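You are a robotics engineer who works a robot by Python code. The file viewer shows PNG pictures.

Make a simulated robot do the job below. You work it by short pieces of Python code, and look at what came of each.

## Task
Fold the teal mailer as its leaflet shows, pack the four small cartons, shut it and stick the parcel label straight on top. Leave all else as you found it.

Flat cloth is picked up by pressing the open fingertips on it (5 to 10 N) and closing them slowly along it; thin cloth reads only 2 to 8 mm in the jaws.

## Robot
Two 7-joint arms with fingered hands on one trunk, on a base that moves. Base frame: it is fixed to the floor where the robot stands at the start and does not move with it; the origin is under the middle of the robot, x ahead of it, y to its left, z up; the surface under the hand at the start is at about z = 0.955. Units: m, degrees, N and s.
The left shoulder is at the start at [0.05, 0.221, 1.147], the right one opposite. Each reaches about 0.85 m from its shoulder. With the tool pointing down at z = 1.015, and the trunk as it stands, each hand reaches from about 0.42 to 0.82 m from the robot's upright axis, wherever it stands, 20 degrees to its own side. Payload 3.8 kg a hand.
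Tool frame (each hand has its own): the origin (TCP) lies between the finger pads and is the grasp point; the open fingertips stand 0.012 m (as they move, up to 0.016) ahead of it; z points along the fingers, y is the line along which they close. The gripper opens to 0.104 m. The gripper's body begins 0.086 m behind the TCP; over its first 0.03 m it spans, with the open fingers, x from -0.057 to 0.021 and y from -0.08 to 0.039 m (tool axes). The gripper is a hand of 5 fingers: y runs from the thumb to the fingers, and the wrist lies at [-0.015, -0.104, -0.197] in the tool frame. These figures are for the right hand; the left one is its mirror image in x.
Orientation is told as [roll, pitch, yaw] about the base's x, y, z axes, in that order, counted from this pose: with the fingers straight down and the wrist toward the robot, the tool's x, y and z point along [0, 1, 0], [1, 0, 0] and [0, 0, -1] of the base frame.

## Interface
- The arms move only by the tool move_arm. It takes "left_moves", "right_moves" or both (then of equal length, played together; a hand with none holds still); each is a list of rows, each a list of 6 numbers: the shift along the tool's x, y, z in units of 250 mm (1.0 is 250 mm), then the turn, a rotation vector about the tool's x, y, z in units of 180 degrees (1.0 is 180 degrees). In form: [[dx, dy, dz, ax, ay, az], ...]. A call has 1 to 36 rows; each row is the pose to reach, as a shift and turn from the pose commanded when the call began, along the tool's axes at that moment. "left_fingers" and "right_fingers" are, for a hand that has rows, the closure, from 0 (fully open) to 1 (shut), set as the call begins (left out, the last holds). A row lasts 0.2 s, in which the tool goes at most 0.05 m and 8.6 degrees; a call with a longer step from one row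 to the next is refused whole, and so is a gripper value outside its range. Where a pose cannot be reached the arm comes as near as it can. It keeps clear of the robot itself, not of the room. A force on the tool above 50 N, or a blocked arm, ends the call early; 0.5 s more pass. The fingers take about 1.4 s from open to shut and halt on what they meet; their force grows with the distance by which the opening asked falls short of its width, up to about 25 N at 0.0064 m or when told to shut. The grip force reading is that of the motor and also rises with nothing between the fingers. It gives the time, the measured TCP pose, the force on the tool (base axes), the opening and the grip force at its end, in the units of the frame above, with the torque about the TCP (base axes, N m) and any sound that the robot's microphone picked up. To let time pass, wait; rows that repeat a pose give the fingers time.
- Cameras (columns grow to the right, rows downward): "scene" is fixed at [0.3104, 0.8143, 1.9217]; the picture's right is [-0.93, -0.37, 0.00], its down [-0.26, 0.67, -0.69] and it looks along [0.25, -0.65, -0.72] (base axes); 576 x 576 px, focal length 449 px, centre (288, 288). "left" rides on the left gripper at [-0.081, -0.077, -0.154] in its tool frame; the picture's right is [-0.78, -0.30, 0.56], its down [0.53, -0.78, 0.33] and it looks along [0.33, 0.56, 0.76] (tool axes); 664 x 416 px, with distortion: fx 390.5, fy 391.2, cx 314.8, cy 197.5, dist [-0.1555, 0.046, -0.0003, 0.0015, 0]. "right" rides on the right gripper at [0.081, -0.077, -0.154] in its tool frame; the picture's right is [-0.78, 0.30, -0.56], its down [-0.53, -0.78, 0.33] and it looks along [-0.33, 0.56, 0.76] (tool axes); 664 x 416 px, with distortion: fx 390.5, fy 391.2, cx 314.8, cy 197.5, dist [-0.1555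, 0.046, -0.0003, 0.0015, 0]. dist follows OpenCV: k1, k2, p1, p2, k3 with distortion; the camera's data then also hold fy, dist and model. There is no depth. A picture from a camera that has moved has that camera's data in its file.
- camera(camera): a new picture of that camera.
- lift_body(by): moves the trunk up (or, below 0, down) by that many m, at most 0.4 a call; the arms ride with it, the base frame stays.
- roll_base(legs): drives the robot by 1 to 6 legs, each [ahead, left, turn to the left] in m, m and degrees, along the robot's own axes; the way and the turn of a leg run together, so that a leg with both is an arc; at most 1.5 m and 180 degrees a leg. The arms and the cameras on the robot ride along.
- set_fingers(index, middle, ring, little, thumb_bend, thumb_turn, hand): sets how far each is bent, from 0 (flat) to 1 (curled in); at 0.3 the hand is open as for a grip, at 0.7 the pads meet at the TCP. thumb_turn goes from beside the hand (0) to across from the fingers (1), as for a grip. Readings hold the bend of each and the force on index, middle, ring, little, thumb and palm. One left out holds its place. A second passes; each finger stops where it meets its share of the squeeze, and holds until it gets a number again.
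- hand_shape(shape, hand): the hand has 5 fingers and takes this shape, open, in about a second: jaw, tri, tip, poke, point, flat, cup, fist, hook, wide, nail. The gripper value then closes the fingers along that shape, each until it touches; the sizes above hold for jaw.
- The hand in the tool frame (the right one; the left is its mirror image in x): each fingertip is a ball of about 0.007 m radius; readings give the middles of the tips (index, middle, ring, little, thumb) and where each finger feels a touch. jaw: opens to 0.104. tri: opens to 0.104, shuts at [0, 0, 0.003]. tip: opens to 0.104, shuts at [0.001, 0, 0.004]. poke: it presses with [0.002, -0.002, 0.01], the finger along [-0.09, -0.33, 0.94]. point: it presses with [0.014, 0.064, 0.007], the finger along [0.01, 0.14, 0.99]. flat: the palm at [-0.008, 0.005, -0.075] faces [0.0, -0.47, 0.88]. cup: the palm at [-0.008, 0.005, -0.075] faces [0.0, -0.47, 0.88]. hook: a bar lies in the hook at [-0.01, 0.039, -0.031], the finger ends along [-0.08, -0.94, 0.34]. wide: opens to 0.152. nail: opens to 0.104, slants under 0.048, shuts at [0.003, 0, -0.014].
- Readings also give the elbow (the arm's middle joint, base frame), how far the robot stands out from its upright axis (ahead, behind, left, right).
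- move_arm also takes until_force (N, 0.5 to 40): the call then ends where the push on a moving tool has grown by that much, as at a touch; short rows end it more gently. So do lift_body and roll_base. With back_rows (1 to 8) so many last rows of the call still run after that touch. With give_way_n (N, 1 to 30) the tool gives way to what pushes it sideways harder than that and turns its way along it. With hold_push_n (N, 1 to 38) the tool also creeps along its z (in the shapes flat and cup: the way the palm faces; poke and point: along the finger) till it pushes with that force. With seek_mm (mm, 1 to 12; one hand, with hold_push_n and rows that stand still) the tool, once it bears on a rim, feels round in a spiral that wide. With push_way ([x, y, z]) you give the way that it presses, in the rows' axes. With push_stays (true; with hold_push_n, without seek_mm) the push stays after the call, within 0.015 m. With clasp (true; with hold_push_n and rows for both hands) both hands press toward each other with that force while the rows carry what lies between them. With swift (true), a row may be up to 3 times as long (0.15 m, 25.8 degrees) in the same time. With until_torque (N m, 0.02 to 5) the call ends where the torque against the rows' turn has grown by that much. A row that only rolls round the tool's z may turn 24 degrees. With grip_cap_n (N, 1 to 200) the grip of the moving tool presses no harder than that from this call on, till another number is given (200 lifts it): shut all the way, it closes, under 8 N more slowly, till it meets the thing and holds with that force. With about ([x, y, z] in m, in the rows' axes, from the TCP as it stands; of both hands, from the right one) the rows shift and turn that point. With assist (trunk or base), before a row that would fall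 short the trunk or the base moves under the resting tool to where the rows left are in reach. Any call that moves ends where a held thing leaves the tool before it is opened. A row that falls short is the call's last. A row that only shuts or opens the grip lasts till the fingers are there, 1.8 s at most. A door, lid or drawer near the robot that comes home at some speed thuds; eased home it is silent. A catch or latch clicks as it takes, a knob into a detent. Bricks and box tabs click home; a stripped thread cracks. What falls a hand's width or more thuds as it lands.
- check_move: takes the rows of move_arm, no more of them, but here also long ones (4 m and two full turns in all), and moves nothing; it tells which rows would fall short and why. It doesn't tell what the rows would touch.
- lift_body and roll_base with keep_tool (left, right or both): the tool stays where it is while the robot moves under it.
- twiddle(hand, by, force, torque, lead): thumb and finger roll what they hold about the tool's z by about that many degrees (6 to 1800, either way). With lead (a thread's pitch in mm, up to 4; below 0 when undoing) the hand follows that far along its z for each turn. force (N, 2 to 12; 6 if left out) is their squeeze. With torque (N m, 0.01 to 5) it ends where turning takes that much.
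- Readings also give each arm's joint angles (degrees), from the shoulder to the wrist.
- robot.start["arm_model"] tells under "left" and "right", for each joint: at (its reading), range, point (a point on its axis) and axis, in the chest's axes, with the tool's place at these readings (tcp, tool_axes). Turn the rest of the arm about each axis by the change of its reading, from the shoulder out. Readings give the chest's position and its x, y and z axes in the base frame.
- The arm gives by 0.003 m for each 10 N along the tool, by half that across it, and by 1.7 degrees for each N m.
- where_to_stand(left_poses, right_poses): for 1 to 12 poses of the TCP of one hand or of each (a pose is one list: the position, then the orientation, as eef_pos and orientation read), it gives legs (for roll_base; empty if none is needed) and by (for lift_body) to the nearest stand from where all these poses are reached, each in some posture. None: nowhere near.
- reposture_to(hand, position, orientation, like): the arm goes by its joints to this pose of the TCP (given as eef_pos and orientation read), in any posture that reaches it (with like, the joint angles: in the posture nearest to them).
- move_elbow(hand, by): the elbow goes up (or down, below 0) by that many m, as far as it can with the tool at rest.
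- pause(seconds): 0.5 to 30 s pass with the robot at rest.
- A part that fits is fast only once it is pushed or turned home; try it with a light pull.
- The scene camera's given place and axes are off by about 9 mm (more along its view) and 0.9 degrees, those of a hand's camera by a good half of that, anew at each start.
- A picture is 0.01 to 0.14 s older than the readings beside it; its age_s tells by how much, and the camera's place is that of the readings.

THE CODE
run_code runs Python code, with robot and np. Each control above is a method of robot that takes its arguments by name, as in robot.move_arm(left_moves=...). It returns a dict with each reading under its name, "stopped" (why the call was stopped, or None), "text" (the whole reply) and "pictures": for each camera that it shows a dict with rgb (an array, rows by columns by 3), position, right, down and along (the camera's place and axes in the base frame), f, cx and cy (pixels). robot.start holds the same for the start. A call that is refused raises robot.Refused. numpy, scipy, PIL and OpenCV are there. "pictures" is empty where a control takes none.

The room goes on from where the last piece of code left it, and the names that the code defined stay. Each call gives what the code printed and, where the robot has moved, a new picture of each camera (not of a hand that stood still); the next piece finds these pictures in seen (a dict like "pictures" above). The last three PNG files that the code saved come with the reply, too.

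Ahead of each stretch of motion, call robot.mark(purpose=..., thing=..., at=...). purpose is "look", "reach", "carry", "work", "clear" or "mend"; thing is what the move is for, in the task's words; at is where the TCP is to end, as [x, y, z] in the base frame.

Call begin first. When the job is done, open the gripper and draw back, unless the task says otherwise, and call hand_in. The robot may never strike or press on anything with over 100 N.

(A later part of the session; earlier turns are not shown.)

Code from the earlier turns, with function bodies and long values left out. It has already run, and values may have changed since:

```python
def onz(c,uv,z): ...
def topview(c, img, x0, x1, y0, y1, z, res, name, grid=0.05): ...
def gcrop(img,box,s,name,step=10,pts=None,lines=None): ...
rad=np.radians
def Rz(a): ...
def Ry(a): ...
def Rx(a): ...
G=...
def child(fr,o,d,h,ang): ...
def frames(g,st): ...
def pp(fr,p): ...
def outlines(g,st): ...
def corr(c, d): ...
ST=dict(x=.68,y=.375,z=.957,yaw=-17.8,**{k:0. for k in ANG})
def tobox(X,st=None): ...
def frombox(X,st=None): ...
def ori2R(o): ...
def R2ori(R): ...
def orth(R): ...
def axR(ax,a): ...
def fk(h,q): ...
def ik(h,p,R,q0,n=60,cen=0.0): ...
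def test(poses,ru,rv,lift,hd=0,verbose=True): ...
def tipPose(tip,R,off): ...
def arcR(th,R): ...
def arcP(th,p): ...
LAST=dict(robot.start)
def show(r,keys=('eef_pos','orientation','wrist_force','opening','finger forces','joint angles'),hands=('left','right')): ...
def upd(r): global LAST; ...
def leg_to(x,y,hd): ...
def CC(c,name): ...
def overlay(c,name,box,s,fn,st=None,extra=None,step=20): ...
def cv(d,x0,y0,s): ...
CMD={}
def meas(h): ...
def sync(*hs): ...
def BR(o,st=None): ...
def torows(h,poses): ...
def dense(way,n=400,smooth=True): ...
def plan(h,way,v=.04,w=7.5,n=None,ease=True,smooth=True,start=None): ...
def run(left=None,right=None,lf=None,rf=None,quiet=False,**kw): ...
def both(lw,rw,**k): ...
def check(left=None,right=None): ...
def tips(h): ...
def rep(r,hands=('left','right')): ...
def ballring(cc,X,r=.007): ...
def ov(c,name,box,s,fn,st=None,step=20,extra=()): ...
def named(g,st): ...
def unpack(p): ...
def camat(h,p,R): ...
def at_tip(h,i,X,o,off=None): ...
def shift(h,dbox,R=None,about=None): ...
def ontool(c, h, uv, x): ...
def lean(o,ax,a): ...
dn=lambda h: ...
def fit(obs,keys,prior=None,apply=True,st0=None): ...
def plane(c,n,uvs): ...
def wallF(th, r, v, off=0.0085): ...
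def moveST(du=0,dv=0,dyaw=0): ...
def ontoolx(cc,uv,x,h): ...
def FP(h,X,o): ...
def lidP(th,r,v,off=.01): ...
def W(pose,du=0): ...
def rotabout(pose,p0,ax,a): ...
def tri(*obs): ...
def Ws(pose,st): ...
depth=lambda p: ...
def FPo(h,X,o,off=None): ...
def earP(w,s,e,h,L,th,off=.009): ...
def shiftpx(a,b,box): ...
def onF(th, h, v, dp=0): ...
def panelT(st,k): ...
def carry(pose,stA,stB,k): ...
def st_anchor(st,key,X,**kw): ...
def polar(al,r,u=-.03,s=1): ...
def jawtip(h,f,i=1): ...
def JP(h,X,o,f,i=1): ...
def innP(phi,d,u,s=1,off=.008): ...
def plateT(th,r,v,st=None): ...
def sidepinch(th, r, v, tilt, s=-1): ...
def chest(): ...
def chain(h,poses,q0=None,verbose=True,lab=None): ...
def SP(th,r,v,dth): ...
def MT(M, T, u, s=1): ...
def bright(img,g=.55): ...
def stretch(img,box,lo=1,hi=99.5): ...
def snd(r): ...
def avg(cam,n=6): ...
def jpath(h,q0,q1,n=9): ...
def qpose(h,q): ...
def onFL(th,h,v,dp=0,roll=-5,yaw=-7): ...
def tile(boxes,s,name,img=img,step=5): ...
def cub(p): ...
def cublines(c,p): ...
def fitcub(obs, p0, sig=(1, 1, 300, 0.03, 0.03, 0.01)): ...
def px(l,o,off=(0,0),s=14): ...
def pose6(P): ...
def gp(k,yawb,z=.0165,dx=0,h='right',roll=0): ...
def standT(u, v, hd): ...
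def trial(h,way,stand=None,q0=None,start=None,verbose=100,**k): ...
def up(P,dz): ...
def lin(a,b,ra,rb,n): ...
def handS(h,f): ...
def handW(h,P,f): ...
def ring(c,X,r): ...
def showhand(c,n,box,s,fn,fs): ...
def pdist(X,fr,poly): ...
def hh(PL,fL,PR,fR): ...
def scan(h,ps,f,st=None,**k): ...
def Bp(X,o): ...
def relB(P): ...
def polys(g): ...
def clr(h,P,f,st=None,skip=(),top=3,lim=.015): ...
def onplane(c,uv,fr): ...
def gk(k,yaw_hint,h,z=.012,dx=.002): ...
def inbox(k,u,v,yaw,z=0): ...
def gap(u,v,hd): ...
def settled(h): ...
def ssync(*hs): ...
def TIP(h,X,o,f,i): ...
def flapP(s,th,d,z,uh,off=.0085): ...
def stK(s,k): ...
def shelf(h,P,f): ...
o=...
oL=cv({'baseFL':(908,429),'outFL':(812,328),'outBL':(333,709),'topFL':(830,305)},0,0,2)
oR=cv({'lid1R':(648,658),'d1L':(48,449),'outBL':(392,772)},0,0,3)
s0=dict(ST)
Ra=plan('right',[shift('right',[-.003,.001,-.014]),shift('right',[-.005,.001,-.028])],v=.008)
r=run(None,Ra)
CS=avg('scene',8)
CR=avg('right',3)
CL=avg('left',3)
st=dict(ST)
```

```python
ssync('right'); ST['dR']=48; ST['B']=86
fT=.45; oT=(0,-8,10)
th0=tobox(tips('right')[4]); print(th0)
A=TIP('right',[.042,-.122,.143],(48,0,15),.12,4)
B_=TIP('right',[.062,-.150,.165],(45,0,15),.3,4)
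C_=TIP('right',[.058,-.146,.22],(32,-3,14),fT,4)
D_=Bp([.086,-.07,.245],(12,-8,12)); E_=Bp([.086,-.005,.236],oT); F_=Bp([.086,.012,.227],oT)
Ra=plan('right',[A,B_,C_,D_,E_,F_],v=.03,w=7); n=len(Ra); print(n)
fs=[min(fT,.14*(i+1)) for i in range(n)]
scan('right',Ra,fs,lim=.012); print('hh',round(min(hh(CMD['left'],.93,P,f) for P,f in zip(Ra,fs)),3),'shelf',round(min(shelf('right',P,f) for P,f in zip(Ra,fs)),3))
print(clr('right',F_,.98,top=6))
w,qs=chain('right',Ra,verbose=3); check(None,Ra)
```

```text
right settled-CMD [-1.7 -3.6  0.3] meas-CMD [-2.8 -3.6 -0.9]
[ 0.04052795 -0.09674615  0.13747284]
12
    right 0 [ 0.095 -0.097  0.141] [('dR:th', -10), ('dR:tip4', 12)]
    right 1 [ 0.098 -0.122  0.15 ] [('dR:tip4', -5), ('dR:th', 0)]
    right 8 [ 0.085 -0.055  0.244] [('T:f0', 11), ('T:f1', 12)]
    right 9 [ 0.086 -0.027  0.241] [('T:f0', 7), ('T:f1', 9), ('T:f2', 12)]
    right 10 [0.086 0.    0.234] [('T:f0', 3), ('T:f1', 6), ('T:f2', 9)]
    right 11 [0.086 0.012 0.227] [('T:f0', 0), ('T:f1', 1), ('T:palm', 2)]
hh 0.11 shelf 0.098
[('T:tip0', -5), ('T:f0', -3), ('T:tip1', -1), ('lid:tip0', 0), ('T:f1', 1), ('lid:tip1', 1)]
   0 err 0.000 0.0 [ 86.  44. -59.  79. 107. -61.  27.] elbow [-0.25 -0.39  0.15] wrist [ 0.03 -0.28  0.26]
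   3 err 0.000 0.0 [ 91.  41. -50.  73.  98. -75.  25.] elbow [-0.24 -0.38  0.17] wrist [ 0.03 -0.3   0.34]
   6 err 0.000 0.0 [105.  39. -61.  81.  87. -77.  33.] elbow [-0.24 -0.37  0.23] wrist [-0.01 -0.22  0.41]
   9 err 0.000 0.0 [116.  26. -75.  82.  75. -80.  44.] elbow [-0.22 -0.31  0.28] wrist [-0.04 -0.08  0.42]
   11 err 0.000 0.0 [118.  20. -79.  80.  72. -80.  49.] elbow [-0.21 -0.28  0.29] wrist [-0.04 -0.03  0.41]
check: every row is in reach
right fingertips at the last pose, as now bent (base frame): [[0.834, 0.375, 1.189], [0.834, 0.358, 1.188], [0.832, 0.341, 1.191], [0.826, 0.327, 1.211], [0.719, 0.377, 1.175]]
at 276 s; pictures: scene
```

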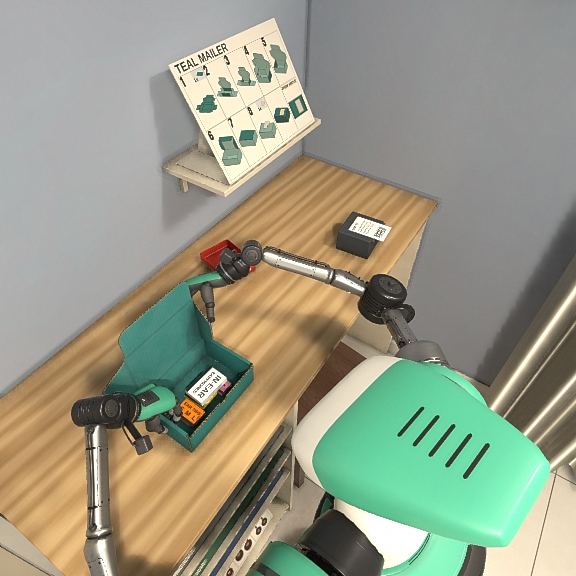

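```python
oT=(0,-3,10)
D_=Bp([.086,-.07,.247],(12,-4,12)); E_=Bp([.086,-.01,.24],oT); F_=Bp([.086,.012,.231],oT)
Ra=plan('right',[A,B_,C_,D_,E_,F_],v=.03,w=7); n=len(Ra); scan('right',Ra[3:],fT,lim=.012)
robot.mark(purpose='reach',thing='tuck flap of the teal mailer',at=[float(x) for x in F_[0]])
r=run(None,Ra,rf=fT); snd(r); print(LAST['left_wrist_force'])
CS=avg('scene',8); CR=avg('right',3); CL=avg('left',3); ov(CS,'scene',(90,250,280,460),5,'a.png'); ov(CR,'right',(0,0,664,416),2,'b.png')
```

```text
right 6 [ 0.086 -0.027  0.243] [('T:f0', 11)]
    right 7 [ 0.086 -0.     0.237] [('T:f0', 7), ('T:f1', 11), ('T:palm', 11)]
    right 8 [0.086 0.012 0.231] [('T:f0', 5), ('T:palm', 5), ('T:f1', 7)]
t 279.1 stopped: None ['left_touch: [[-0.0091, 0.0045, 0.0026], [0.0099, 0.0017, 0.0041], [0.0262, 0.0001, -0.0001], -, [-0.0021, -0.0069, 0.0018]]', "right joints allow a turn about the tool's z of: [70.0, -80.0]"]
  right box [0.0891 0.0116 0.233 ] ori [ 0.3 -3.   9.7] err [ 3.1 -0.4  2. ] F [-0.1 -0.5  0.3] ff [0.1, 0.0, 0.1, 0.1, 0.0, 0.0] open 0.0569 q [122.0, 16.8, -83.2, 72.8, 80.0, -80.8, 45.0]
     idx [0.1224 0.0233 0.2306] mid [0.1263 0.0072 0.2311] thumb [0.0536 0.0054 0.2278]
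['time_s: 279.1']
[-1.5, -0.6, 17.6]
at 279 s; pictures: scene, right, a.png, b.png
```

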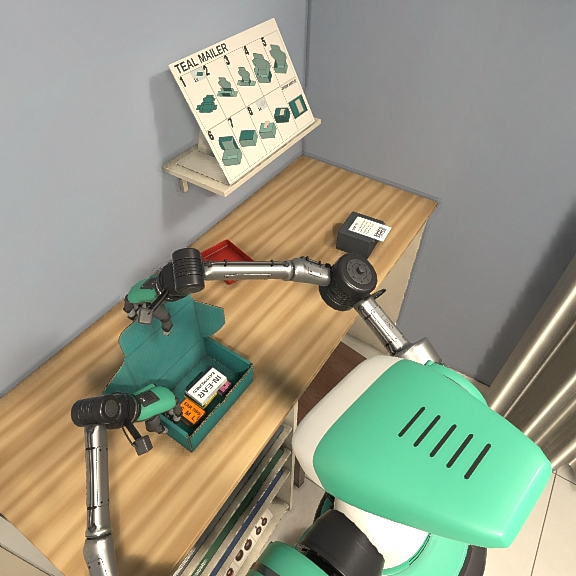

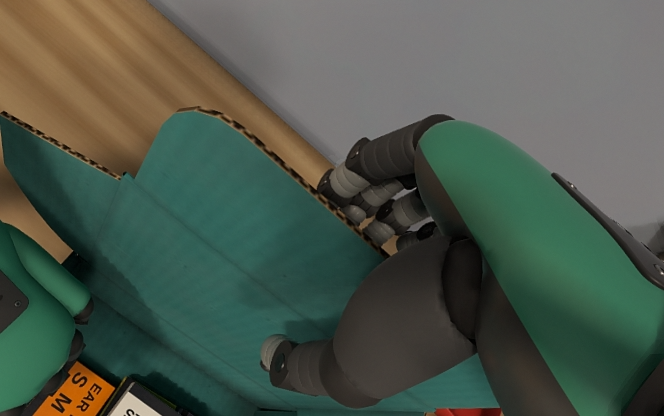

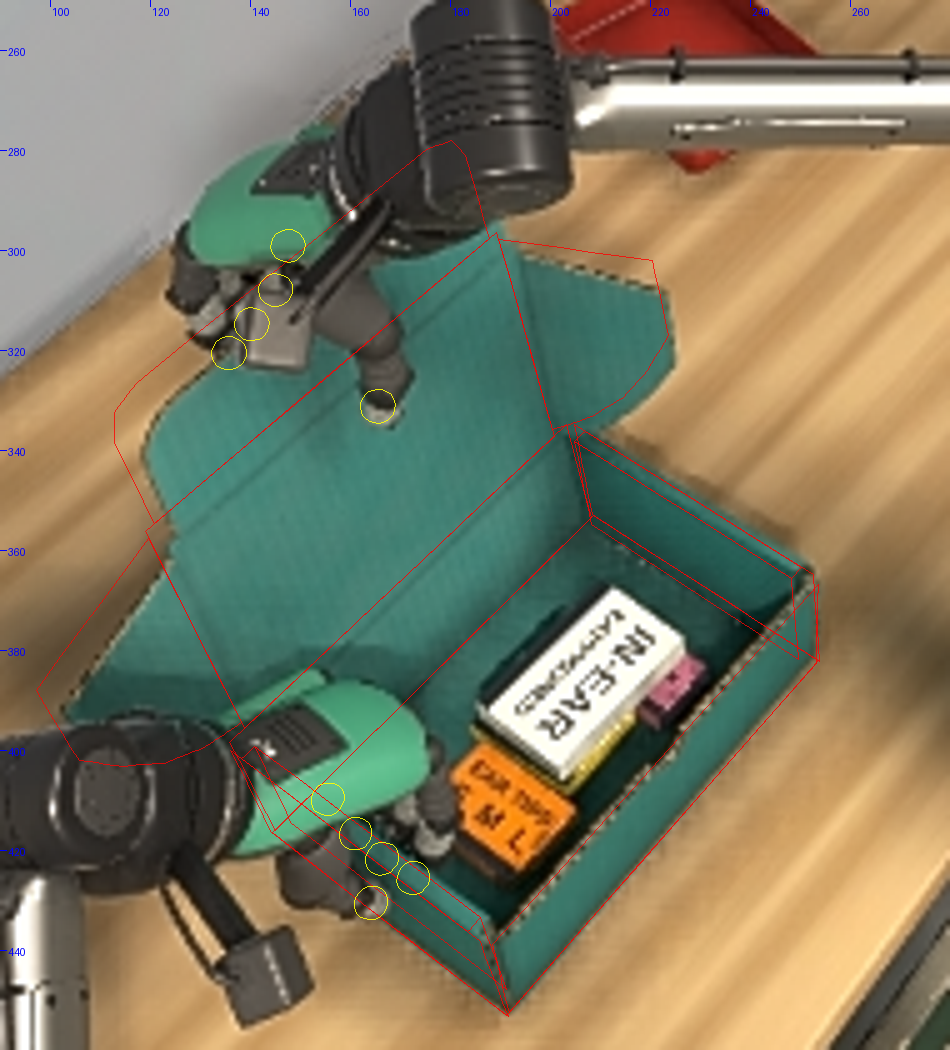

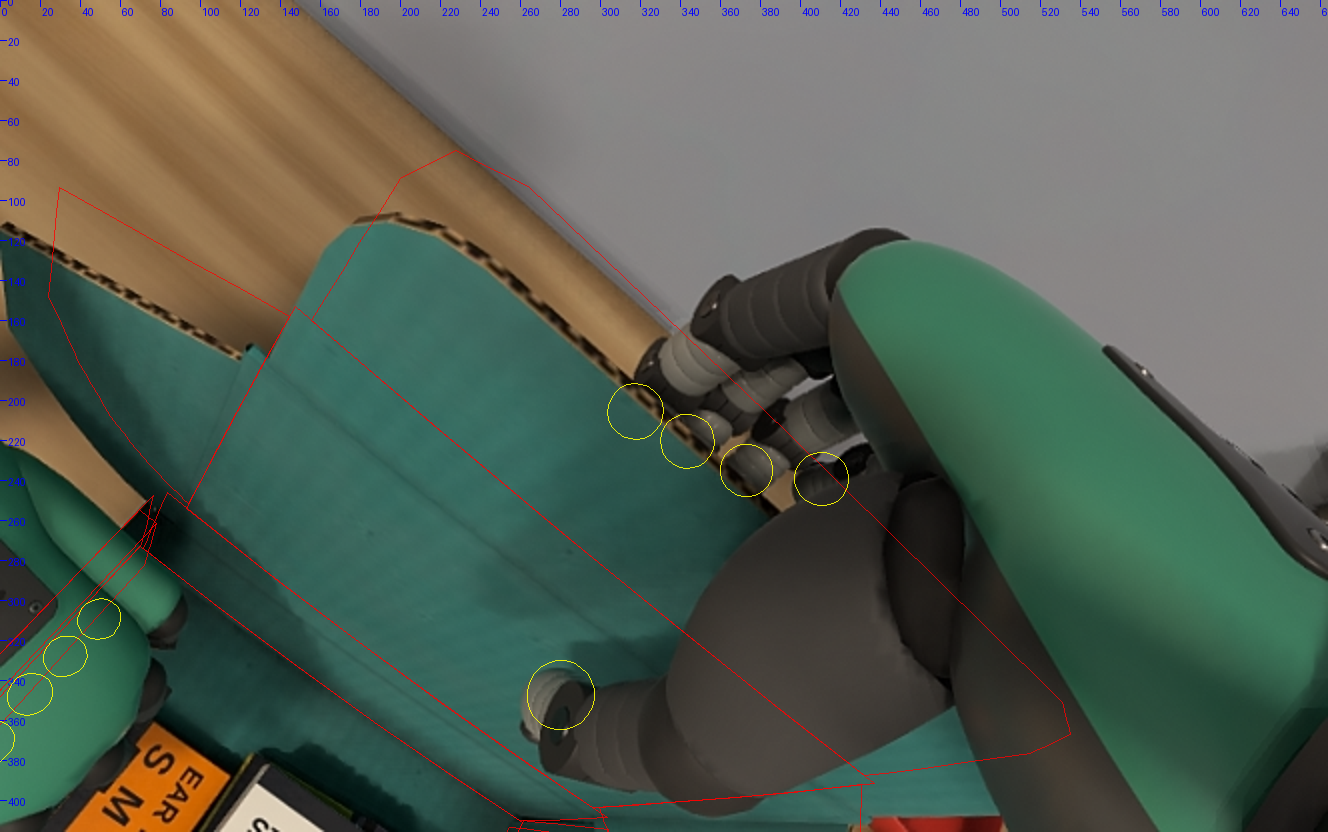

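```python
o=cv({'d1R':(667,290),'d2R':(677,363),'d1L':(62,712),'lid1L':(168,540),'baseFL':(507,1014),'baseFR':(820,655)},90,250,5)
oR=cv({'lid1L':(250,345),'d1L':(2,226)},0,0,2)
fit([('scene',CS,o),('right',CR,oR)],['x','y','yaw','B','dR'])
ssync('right'); print(relB(CMD['right'])); print('crease',tobox(frames(G,ST)['T'][0]).round(4))
ov(CR,'right',(0,0,664,416),2,'b.png')
```

```text
fit rms 1.10 {'x': '0.6884+-0.0010', 'y': '0.3804+-0.0006', 'yaw': '-12.9+-0.2', 'B': '89.7+-0.3', 'dR': '57.9+-1.3'}
right settled-CMD [ 1.3 -0.5  0.4] meas-CMD [ 3.1 -0.5  2. ]
(array([0.08692651, 0.01118538, 0.23143297]), array([-0.02079732, -2.962601  ,  8.65484071]))
crease [0.0755 0.     0.2185]
at 279 s; pictures: b.png
```

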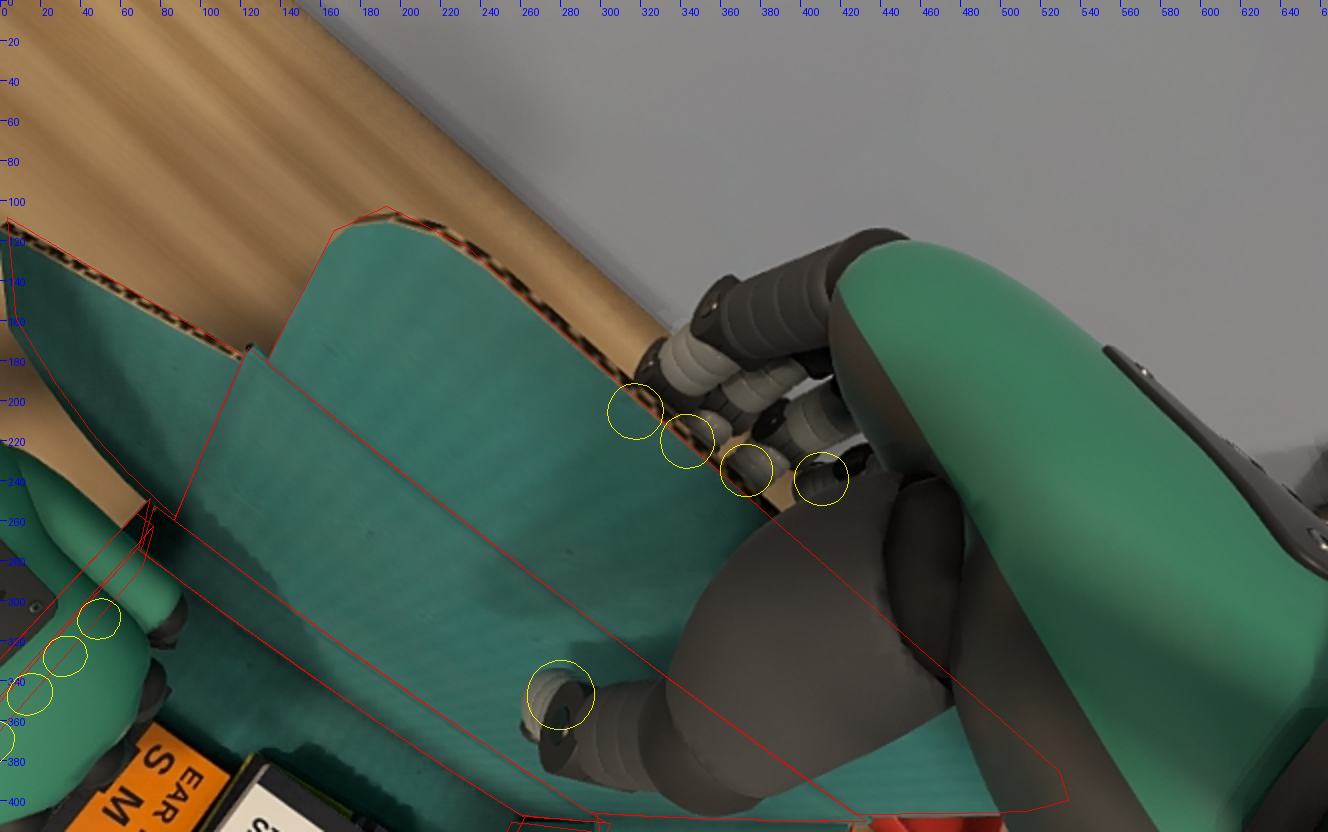

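```python
ST['dR']=55
PT=Bp([.0775,.012,.225],(0,-3,10))
Ra=plan('right',[PT],n=4)+[PT]
r=run(None,Ra,rf=1,grip_cap_n=200); snd(r); print(LAST['right_grip_force'],LAST['left_wrist_force'])
```

```text
t 280.6 stopped: None ['left_touch: [[-0.0093, 0.0036, 0.0033], [0.0101, 0.0027, 0.0044], [0.0264, 0.0001, -0.0001], -, [-0.0013, -0.0068, 0.0019]]', "right joints allow a turn about the tool's z of: [80.0, -80.0]"]
  right box [0.0775 0.0124 0.2259] ori [-0.1 -2.9 10.2] err [0.  0.4 0.9] F [-0.5 -0.3  0.8] ff [0.0, 0.0, 0.2, 0.1, 0.0, 0.0] open 0.0182 q [121.4, 18.3, -83.0, 76.3, 80.0, -80.7, 45.6]
     idx [0.0887 0.0204 0.2226] mid [0.0941 0.0037 0.2227] thumb [0.0578 0.009  0.222 ]
['time_s: 280.6']
0.0 [-1.2, -0.9, 18.1]
at 281 s; pictures: scene, right
```

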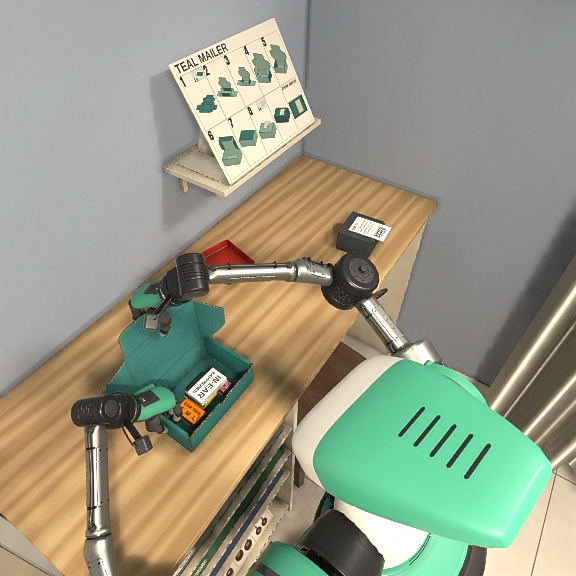

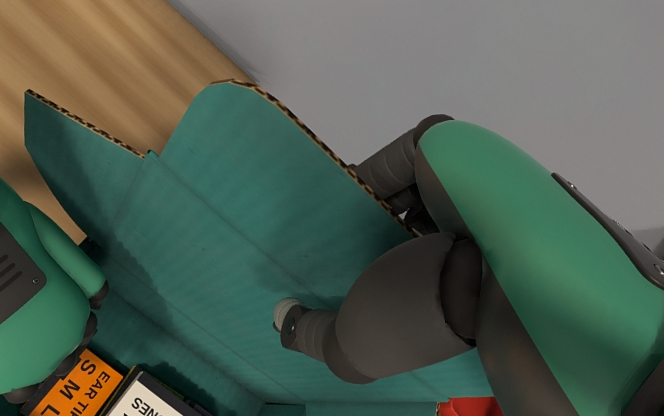

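```python
dl=meas('left')[0]-CMD['left'][0]; print(dl.round(4))
La=plan('left',[(CMD['left'][0]+dl*np.array([.7,.7,1.1]),CMD['left'][1])],n=4)
robot.mark(purpose='work',thing='lid of the teal mailer',at=[float(x) for x in PT[0]])
r=run(La,[PT]*len(La)); snd(r); print(LAST['right_grip_force'])
if LAST['right_grip_force']>15:
    Ra=plan('right',[up(PT,-.009)],n=5); La=plan('left',[up(CMD['left'],.003)],n=5)
    r=run(La,Ra,lf=0); snd(r)
```

```text
[-0.0025  0.0012  0.0089]
t 281.9 stopped: None ['left_touch: [[-0.0085, 0.0037, 0.003], [0.0097, 0.002, 0.0042], [0.0263, 0.0006, -0.0001], -, [-0.0013, -0.0056, 0.0022]]', 'right_touch: [[0.0073, -0.0003, 0.0035], [-0.0093, -0.0021, 0.0023], [-0.0275, -0.005, -0.0006], -, [0.0004, -0.0039, 0.0037]]', "left joints allow a turn about the tool's z of: [90.0, -200.0]", "right joints allow a turn about the tool's z of: [80.0, -80.0]"]
  left box [-0.0057  0.1074  0.0438] ori [  0.1   0.2 -95.8] err [-1.5  0.9  0.5] F [-0.3 -1.   0.4] ff [13.5, 7.8, 2.5, 0.0, 21.9, 0.0] open 0.0053 q [71.1, 38.5, -43.9, 94.9, 95.8, -91.9, -41.9]
     idx [-0.014   0.1002  0.041 ] mid [0.0044 0.101  0.0398] thumb [-0.0076  0.1191  0.0422]
  right box [0.0791 0.0148 0.2231] ori [-0.1 -2.9 10.2] err [ 1.6  2.8 -1.9] F [0.6 0.6 0. ] ff [15.4, 4.9, 2.5, 0.1, 22.5, 0.1] open 0.0001 q [121.5, 18.2, -83.0, 76.3, 79.9, -80.7, 45.7]
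     idx [0.0824 0.021  0.2194] mid [0.0834 0.0032 0.2218] thumb [0.0712 0.0138 0.2205]
['time_s: 281.9']
24.9
t 284.0 stopped: None ['right_touch: [[0.0055, -0.0001, 0.0037], [-0.0088, -0.0033, 0.0007], [-0.0257, -0.0058, -0.0002], -, [0.0005, -0.0035, 0.0028]]', "left joints allow a turn about the tool's z of: [90.0, -190.0]", "right joints allow a turn about the tool's z of: [80.0, -80.0]"]
  left box [-0.0054  0.108   0.0452] ori [  0.2   0.3 -95.7] err [-1.2  1.5 -1.1] F [0.4 0.2 0.2] ff [0.0, 0.0, 0.0, 0.1, 0.1, 0.1] open 0.1033 q [71.2, 38.4, -43.9, 94.5, 95.7, -92.0, -42.0]
     idx [-0.0178  0.05    0.0424] mid [-0.0002  0.0484  0.0413] thumb [0.0002 0.1675 0.0435]
  right box [0.0763 0.0128 0.2233] ori [-0.1 -3.4 10.2] err [-1.2  0.8  7.3] F [-0.1  2.7 12.8] ff [15.3, 6.7, 4.1, 0.2, 26.3, 0.0] open 0.0001 q [121.1, 19.0, -82.8, 77.6, 79.5, -80.4, 46.2]
     idx [0.0781 0.0194 0.2193] mid [0.0795 0.0036 0.2221] thumb [0.0667 0.0122 0.2201]
['time_s: 284.0']
at 284 s; pictures: scene, right, left
```

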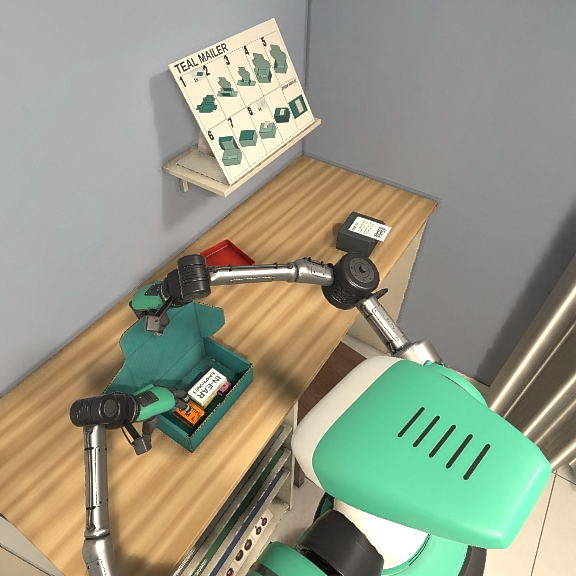

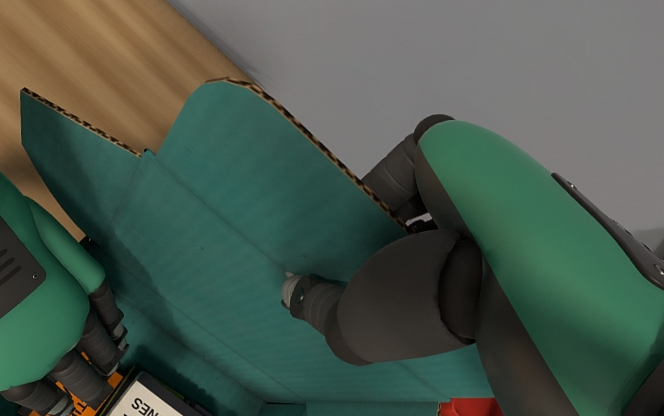

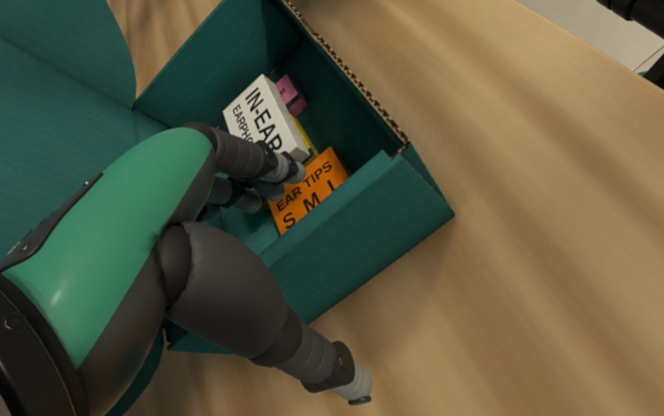

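```python
ssync('left'); pb,ob=relB(CMD['left'])
oFL=(-48,0,-15)
preL=TIP('left',[.093,.157,.139],oFL,0,4)
Lw=[Bp([pb[0]-.004,pb[1]+.002,.085],ob),Bp([-.03,.14,.122],(-12,0,-74)),Bp([-.02,.205,.132],(-28,0,-45)),Bp([.05,.228,.134],(-42,0,-24)),TIP('left',[.08,.2,.136],oFL,0,4),preL]
La=plan('left',Lw,v=.042,w=8); print(len(La)); scan('left',La,0,lim=.018)
KL=[(0,.057,.139,.075),(0,.057,.139,.070),(15,.056,.14,.070),(30,.054,.141,.070),(45,.052,.142,.070),(60,.05,.143,.071),(75,.048,.144,.072),(90,.047,.145,.074),(104,.046,.146,.075)]
FL=[TIP('left',flapP(1,k[0],k[1],k[2],k[3]),oFL,0,4) for k in KL]
def stL(th): st=dict(ST); st['dL']=th; return st
scan('left',FL,0,[stL(k[0]) for k in KL],skip=(('dL','tip4'),('dL','th')),lim=.012)
print('hh',[round(hh(P,0,meas('right'),1),3) for P in La[::3]+FL[::2]])
w,qs=chain('left',La+FL,verbose=4); t=check(La+FL,None)
```

```text
left settled-CMD [-0.9  1.2 -0.1] meas-CMD [-1.2  1.5 -1.1]
16
    left 6 [-0.03   0.182  0.129] [('dL:f3', 15)]
    left 10 [0.024 0.221 0.133] [('dL:tip0', 13), ('dL:f0', 17)]
    left 14 [0.146 0.163 0.139] [('dL:tip4', 9), ('dL:th', 14)]
    left 15 [0.151 0.143 0.141] [('dL:tip4', 10), ('dL:th', 12)]
hh [0.088, 0.087, 0.135, 0.164, 0.188, 0.145, 0.145, 0.141, 0.119, 0.095, 0.076]
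   0 err 0.000 0.0 [ 80.  42. -53.  94. 103. -88. -41.] elbow [-0.2   0.42  0.13] wrist [0.02 0.21 0.26]
   4 err 0.000 0.0 [ 90.  54. -59.  98. 113. -84. -15.] elbow [-0.23  0.46  0.17] wrist [-0.01  0.27  0.31]
   8 err 0.000 0.0 [ 81.  66. -50.  99. 115. -79.   4.] elbow [-0.28  0.5   0.16] wrist [-0.02  0.36  0.3 ]
   12 err 0.000 0.0 [ 74.  54. -40.  81. 106. -73.  18.] elbow [-0.25  0.47  0.13] wrist [0.04 0.4  0.26]
   16 err 0.000 0.0 [ 77.  40. -40.  74.  94. -69.  27.] elbow [-0.2   0.41  0.12] wrist [0.08 0.32 0.26]
   20 err 0.000 0.0 [ 72.  46. -38.  88.  93. -67.  36.] elbow [-0.22  0.44  0.11] wrist [0.04 0.31 0.26]
   24 err 0.000 0.0 [ 73.  43. -41.  92.  89. -65.  43.] elbow [-0.21  0.43  0.11] wrist [0.03 0.26 0.27]
check: every row is in reach
left fingertips at the last pose, as now bent (base frame): [[0.84, 0.409, 1.106], [0.845, 0.418, 1.092], [0.851, 0.43, 1.083], [0.86, 0.454, 1.084], [0.737, 0.469, 1.103]]
at 284 s; pictures: scene
```

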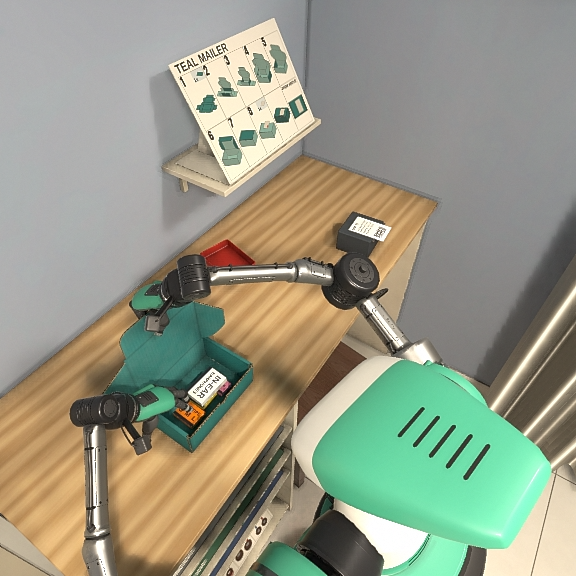

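```python
robot.mark(purpose='reach',thing='left dust flap of the teal mailer',at=[float(x) for x in preL[0]])
r=run(La,plan('right',[up(CMD['right'],-.002)],n=4)); snd(r)
ssync('left'); th=tobox(tips('left')[4]); print(th)
if not r['stopped'] and abs(th[1]-.157)<.007 and th[0]>.085:
    La=plan('left',FL,v=.012); print(len(La))
    robot.mark(purpose='work',thing='left dust flap of the teal mailer',at=[float(x) for x in FL[-1][0]])
    r=run(La,None); snd(r); print(LAST['right_wrist_force'])
CS=avg('scene',8); CL=avg('left',3); ov(CS,'scene',(90,250,280,460),5,'a.png',stL(104)); ov(CL,'left',(0,0,664,416),2,'b.png',stL(104))
```

```text
t 288.5 stopped: None ['right_touch: [[0.0074, -0.0008, 0.003], [-0.0083, -0.0032, 0.0013], [-0.0267, -0.0064, -0.0009], -, [0.0006, -0.005, 0.002]]', "left joints allow a turn about the tool's z of: [60.0, -90.0]", "right joints allow a turn about the tool's z of: [80.0, -90.0]"]
  left box [0.1517 0.1452 0.1397] ori [-48.    0.6 -15.1] err [ 0.3  2.  -1. ] F [ 1.4  0.2 -0.4] ff [0.1, 0.0, 0.0, 0.0, 0.0, 0.0] open 0.1033 q [77.6, 37.9, -38.8, 69.4, 92.9, -70.9, 25.0]
     idx [0.2071 0.1238 0.1423] mid [0.2096 0.1345 0.1284] thumb [0.0936 0.1591 0.1393]
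  right box [0.0767 0.0144 0.2223] ori [-0.1 -3.4 10.1] err [-0.8  2.4  8.3] F [ 0.5 -0.3 15.8] ff [15.5, 6.1, 4.4, 0.1, 25.9, 0.1] open 0.0001 q [121.0, 19.0, -82.9, 77.9, 79.2, -80.3, 46.5]
     idx [0.0785 0.021  0.2183] mid [0.0798 0.0043 0.2209] thumb [0.0671 0.0139 0.2191]
['time_s: 288.5']
left settled-CMD [ 0.4  2.4 -0.6] meas-CMD [ 0.3  2.  -1. ]
[0.09364742 0.15912542 0.13930232]
10
t 291.0 stopped: None ['left_touch: [-, -, -, -, [-0.0058, -0.0559, 0.0061]]', 'right_touch: [[0.0068, -0.0006, 0.0034], [-0.0088, -0.0035, 0.0008], [-0.0265, -0.0062, -0.0012], -, [0.0001, -0.0046, 0.0021]]', "left joints allow a turn about the tool's z of: [100.0, -110.0]"]
  left box [0.0861 0.0823 0.1465] ori [-48.2  -0.3 -14.8] err [-0.7 -0.7 -1.2] F [-1.4  1.6 -1.4] ff [0.0, 0.1, 0.0, 0.0, 2.1, 0.0] open 0.0962 q [72.8, 42.7, -40.6, 92.0, 88.1, -65.3, 42.9]
     idx [0.1415 0.0612 0.15  ] mid [0.1442 0.0719 0.1361] thumb [0.0272 0.0949 0.1465]
['time_s: 291.0']
[1.6, -0.8, 14.6]
at 292 s; pictures: scene, left, a.png, b.png
```

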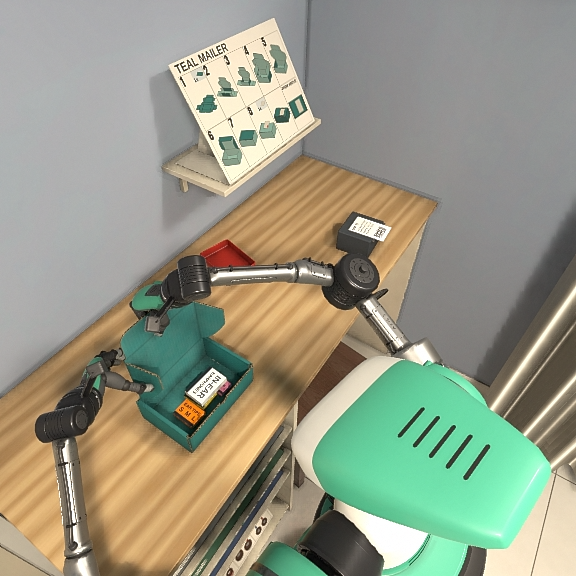

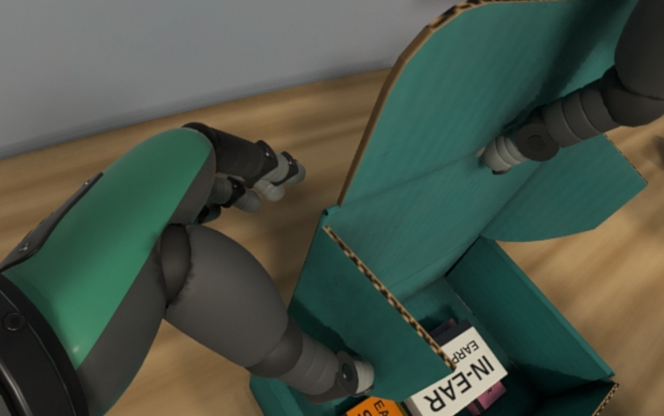

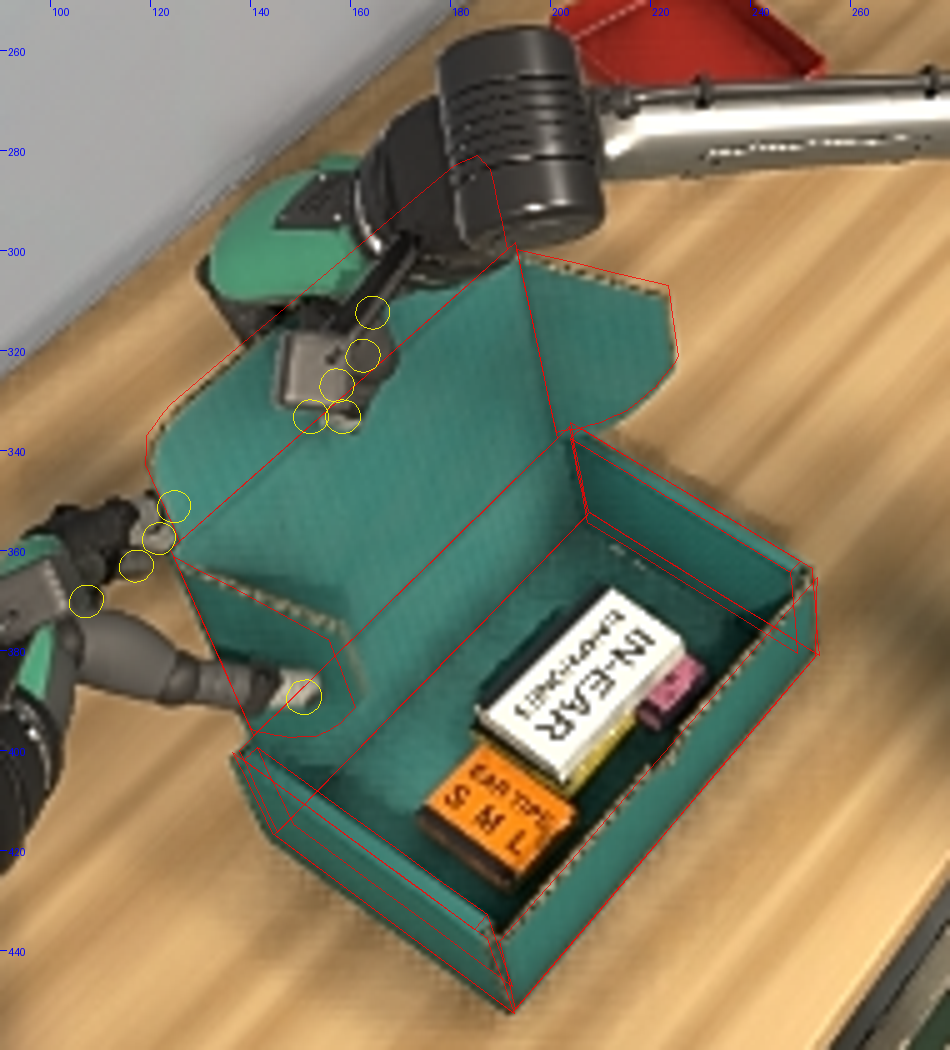

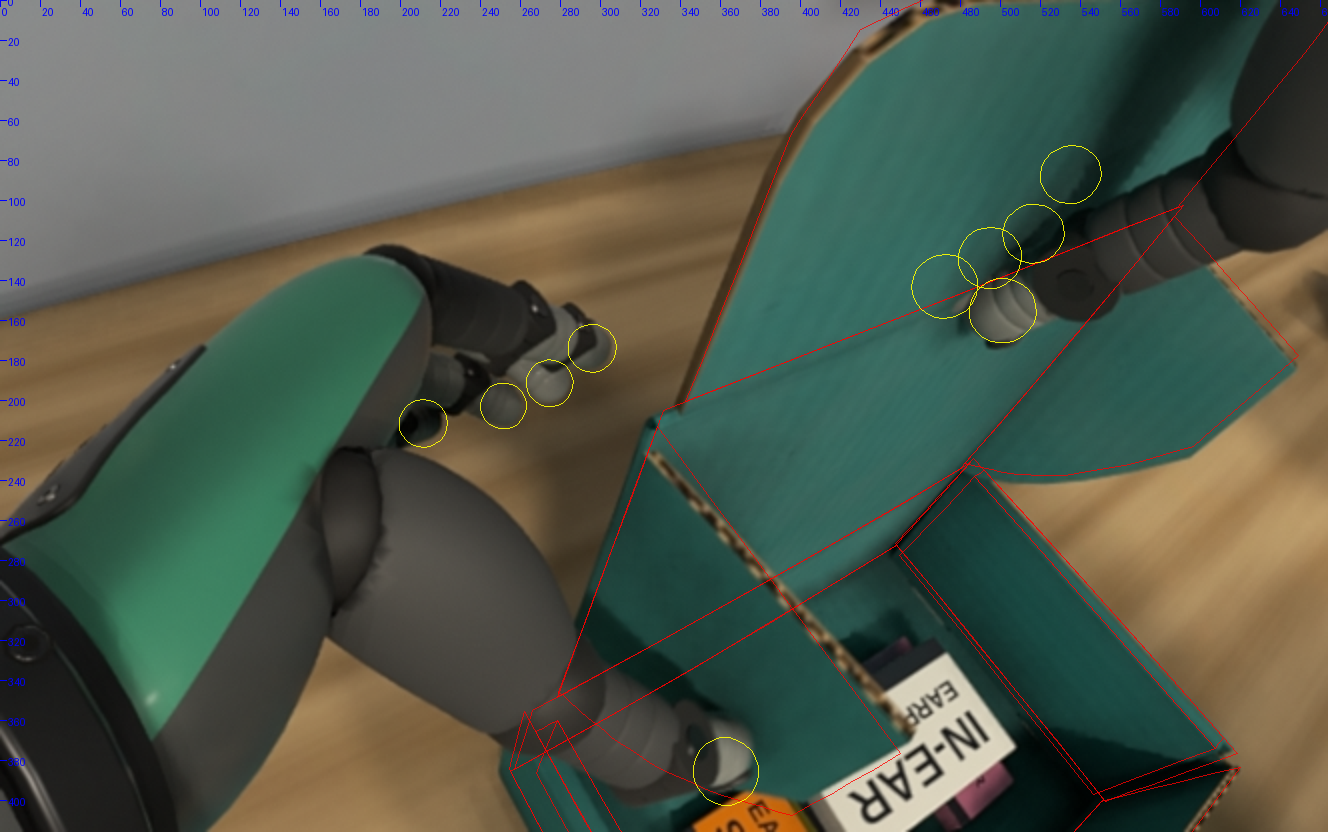

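```python
ST['dL']=57; ST['B']=90
HG=lambda st=None: tobox(frames(G,st or ST)['lid'][0])
def lidpt(lam,s,off=0,v=0,hg=None):
    hg=HG() if hg is None else hg; t=rad(lam); return np.array([hg[0]-s*np.sin(t)+off*np.cos(t),v,hg[2]+s*np.cos(t)+off*np.sin(t)])
def stS(lam,T,dl=None,B=None):
    st=dict(ST); st['B']=B or ST['B']; st['lid']=lam+90-st['B']; st['T']=T
    if dl is not None: st['dL']=st['dR']=dl
    return st
def tuckT(P,f,lam):
    # smallest fold at which the tuck is clear of fingers and palm
    X,r,N=handW('right',P,f); m=np.array([n not in('th','tip4','cam') for n in N]); poly=np.array(polys(G)['T'])
    for T in range(130,-10,-1):
        d=pdist(X[m],frames(G,stS(lam,T))['T'],poly)-r[m]-.0009
        if d.min()<0: return T+1,np.array(N)[m][np.argmin(d)]
    return None
f1=.82
def S1(pit,lam,yaw=6,f=f1,v=.011): return TIP('right',lidpt(lam,G['ll']-.005,-.0085,v),(0,pit,yaw),f,4)
for pit in (-10,-20,-30,-45,-60,-75,-80):
    P=S1(pit,0); t=tuckT(P,f1,0); E=frombox(lidpt(0,G['ll'],0,.011)+G['ht']*np.array([-np.sin(rad(t[0])),0,np.cos(rad(t[0]))])) if t else None
    print(pit,t,None if t is None else ((E-P[0])@P[1]).round(3),tuckT(P,.1,0))
```

```text
-10 (3, np.str_('palm')) [-0.001  0.    -0.069] (3, np.str_('palm'))
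-20 (13, np.str_('palm')) [ 0.001  0.001 -0.068] (13, np.str_('palm'))
-30 (21, np.str_('palm')) [ 0.002  0.003 -0.066] (21, np.str_('palm'))
-45 (33, np.str_('palm')) [ 0.003  0.007 -0.062] (33, np.str_('palm'))
-60 (45, np.str_('palm')) [ 0.004  0.009 -0.059] (45, np.str_('palm'))
-75 (53, np.str_('f0')) [ 0.005  0.016 -0.054] (46, np.str_('f2'))
-80 (57, np.str_('f0')) [ 0.005  0.016 -0.053] (51, np.str_('f2'))
at 292 s; pictures: none, as the robot has not moved
```

```python
def tipl(h,f,i): S,N=handS(h,f); return S[N.index('tip%d'%i),:3]
def two(h,f,Xt,dirI,z0):
    # thumb tip at Xt, index tip along dirI from it, tool z as near z0 as can be (box frame)
    a=tipl(h,f,0)-tipl(h,f,4); a/=np.linalg.norm(a); b=np.array([0,0,1.]); b=b-a*(a@b); b/=np.linalg.norm(b)
    A=np.array(dirI,float); A/=np.linalg.norm(A); B=np.array(z0,float); B=B-A*(A@B); B/=np.linalg.norm(B)
    R=np.stack([A,B,np.cross(A,B)],1)@np.stack([a,b,np.cross(a,b)],1).T
    return TIP(h,Xt,R,f,4)
fC=.6
def corner(h,lam,th=97,dt=.028,st_=.105,ds=-.008,tilt=50,f=fC,gapI=0,out=0):
    s=1 if h=='left' else -1; t=rad(th); D=np.linalg.norm(tipl(h,f,0)-tipl(h,f,4))
    offT=-dt*np.sin(t)+.0085*np.cos(t); vT=G['bl']+dt*np.cos(t)+.0085*np.sin(t)
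    offT0=-dt*np.sin(rad(97))+.0085*np.cos(rad(97)); dn_=.008+gapI-offT0; dv=np.sqrt(D*D-dn_**2-ds**2)
    Xt=lidpt(lam,st_,offT,s*(vT+out)); dirI=lidpt(lam,ds,dn_,-s*dv)-lidpt(lam,0,0,0)
    z0=[np.sin(rad(lam*.45))*np.cos(rad(tilt)),-s*np.sin(rad(tilt)),-np.cos(rad(lam*.45))*np.cos(rad(tilt))]
    return two(h,f,Xt,dirI,z0)
for tilt in (25,40,55):
    print('tilt',tilt)
    for lam,th,out in ((0,57,.012),(0,57,0),(0,97,0),(30,97,0),(60,97,0)):
        P=corner('left',lam,th,tilt=tilt,out=out); print('  ',lam,th,relB(P)[1].round(0),'wrist',tobox(P[0]+P[1]@[.015,-.104,-.197]).round(2),clr('left',P,fC,stS(lam,55,th),skip=(('dL','tip4'),),top=4,lim=.008))
```

```text
tilt 25
   0 57 [-17.   9. -43.] wrist [0.07 0.22 0.38] []
   0 57 [-17.   9. -43.] wrist [0.07 0.21 0.38] [('dL:th', 2)]
   0 97 [-17.   9. -43.] wrist [0.06 0.19 0.38] [('lid:tip0', 0), ('dL:th', 1), ('lid:f0', 4), ('T:th', 6)]
   30 97 [ -8. -12. -44.] wrist [-0.06  0.21  0.33] [('lid:tip0', 0), ('dL:th', 2), ('lid:f0', 5)]
   60 97 [  4. -31. -52.] wrist [-0.13  0.24  0.24] [('lid:tip0', 0), ('dL:th', 3), ('lid:f0', 6), ('lid:tip1', 7)]
tilt 40
   0 57 [-30.  10. -43.] wrist [0.1  0.25 0.36] []
   0 57 [-30.  10. -43.] wrist [0.1  0.24 0.36] [('dL:th', 4)]
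   0 97 [-30.  10. -43.] wrist [0.09 0.22 0.36] [('lid:tip0', 0), ('dL:th', 2), ('lid:f0', 5)]
   30 97 [-19. -11. -44.] wrist [-0.03  0.24  0.32] [('lid:tip0', 0), ('dL:th', 3), ('lid:f0', 6), ('lid:tip1', 7)]
   60 97 [ -5. -30. -52.] wrist [-0.1   0.25  0.24] [('lid:tip0', 0), ('dL:th', 4), ('lid:tip1', 6), ('lid:f0', 7)]
tilt 55
   0 57 [-47.  12. -44.] wrist [0.13 0.28 0.32] []
   0 57 [-47.  12. -44.] wrist [0.13 0.27 0.32] [('dL:th', 6)]
   0 97 [-47.  12. -44.] wrist [0.12 0.25 0.32] [('lid:tip0', 0), ('dL:th', 4), ('lid:tip1', 6), ('lid:f0', 7)]
   30 97 [-33.  -9. -44.] wrist [0.01 0.26 0.3 ] [('lid:tip0', 0), ('dL:th', 4), ('lid:tip1', 5), ('lid:f0', 7)]
   60 97 [-16. -29. -52.] wrist [-0.07  0.27  0.23] [('lid:tip0', 0), ('lid:tip1', 3), ('dL:th', 5), ('lid:f0', 7)]
at 292 s; pictures: none, as the robot has not moved
```

```python
preCL=corner('left',0,57,tilt=40,out=.016)
Lw=[TIP('left',[.03,.122,.15],(-46,1,-18),.12,4),TIP('left',[.048,.148,.165],(-38,5,-30),.35,4),preCL]
La=plan('left',Lw,v=.025,w=7); nL=len(La); print(nL)
fs=[min(fC,.12*(i+1)) for i in range(nL)]; scan('left',La[2:],fs[2:],stS(0,0,57),lim=.008)
cb=tobox(CMD['right'][0]); mb=tobox(meas('right')[0]); print(cb,mb)
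def SA_(lam,drop): 
    X=lidpt(lam,.1473,.0022,cb[1]); X[2]-=drop; return W((X,Ry(-lam*1.1)@ori2R((0,-3,10))))
RA=[SA_(3,.007),SA_(7,.0052),SA_(11,.004),SA_(15,.003),SA_(18,.0022)]
Ra=[CMD['right']]*3+RA
print('hh',min(hh(La[min(i,nL-1)],.3,P,1) for i,P in enumerate(Ra)))
t=check(La,Ra)
if 'every row' in t:
    robot.mark(purpose='work',thing='lid of the teal mailer',at=[float(x) for x in RA[-1][0]])
    r=run(La,Ra,lf=fC); snd(r)
    CS=avg('scene',6); CL=avg('left',3); ov(CS,'scene',(90,250,280,460),5,'a.png',stS(18,0)); ov(CL,'left',(0,0,664,416),2,'b.png',stS(18,0))
```

```text
7
[0.0775 0.012  0.214 ] [0.0769712  0.01440503 0.2221181 ]
hh 0.07821008037692477
check: every row is in reach
left fingertips at the last pose, as now bent (base frame): [[0.815, 0.425, 1.123], [0.826, 0.434, 1.114], [0.839, 0.444, 1.109], [0.858, 0.458, 1.118], [0.757, 0.522, 1.143]]
right fingertips at the last pose, as now bent (base frame): [[0.726, 0.392, 1.167], [0.722, 0.377, 1.17], [0.718, 0.36, 1.172], [0.716, 0.346, 1.185], [0.713, 0.388, 1.165]]
t 296.5 stopped: None ['right_touch: [[0.0076, 0.0007, 0.0041], [-0.0084, -0.0022, 0.0013], [-0.0256, -0.0041, -0.0012], -, [-0.0005, -0.0042, 0.0026]]', "left joints allow a turn about the tool's z of: [40.0, -90.0]", "right joints allow a turn about the tool's z of: [140.0, -160.0]"]
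  left box [0.0794 0.1164 0.1754] ori [-30.9  10.1 -43.5] err [ 2.4 -2.8 -1.5] F [-0.3  0.  -0.4] ff [0.1, 0.1, 0.0, 0.0, 0.0, 0.0] open 0.0408 q [94.1, 27.9, -46.4, 59.5, 94.8, -98.3, 7.5]
     idx [0.0948 0.0923 0.1708] mid [0.1039 0.1035 0.1609] thumb [0.0585 0.1357 0.1783]
  right box [0.0301 0.0125 0.2158] ori [ -3.3 -22.6  10.6] err [-0.6  0.5  2.2] F [1.8 0.7 7.9] ff [16.9, 7.3, 2.7, 0.1, 22.8, 0.0] open 0.0001 q [122.8, 31.2, -86.5, 108.8, 59.5, -75.9, 68.0]
     idx [0.0341 0.0205 0.2122] mid [0.0339 0.0027 0.2163] thumb [0.0232 0.0116 0.2113]
['time_s: 296.5']
at 297 s; pictures: scene, right, left, a.png, b.png
```

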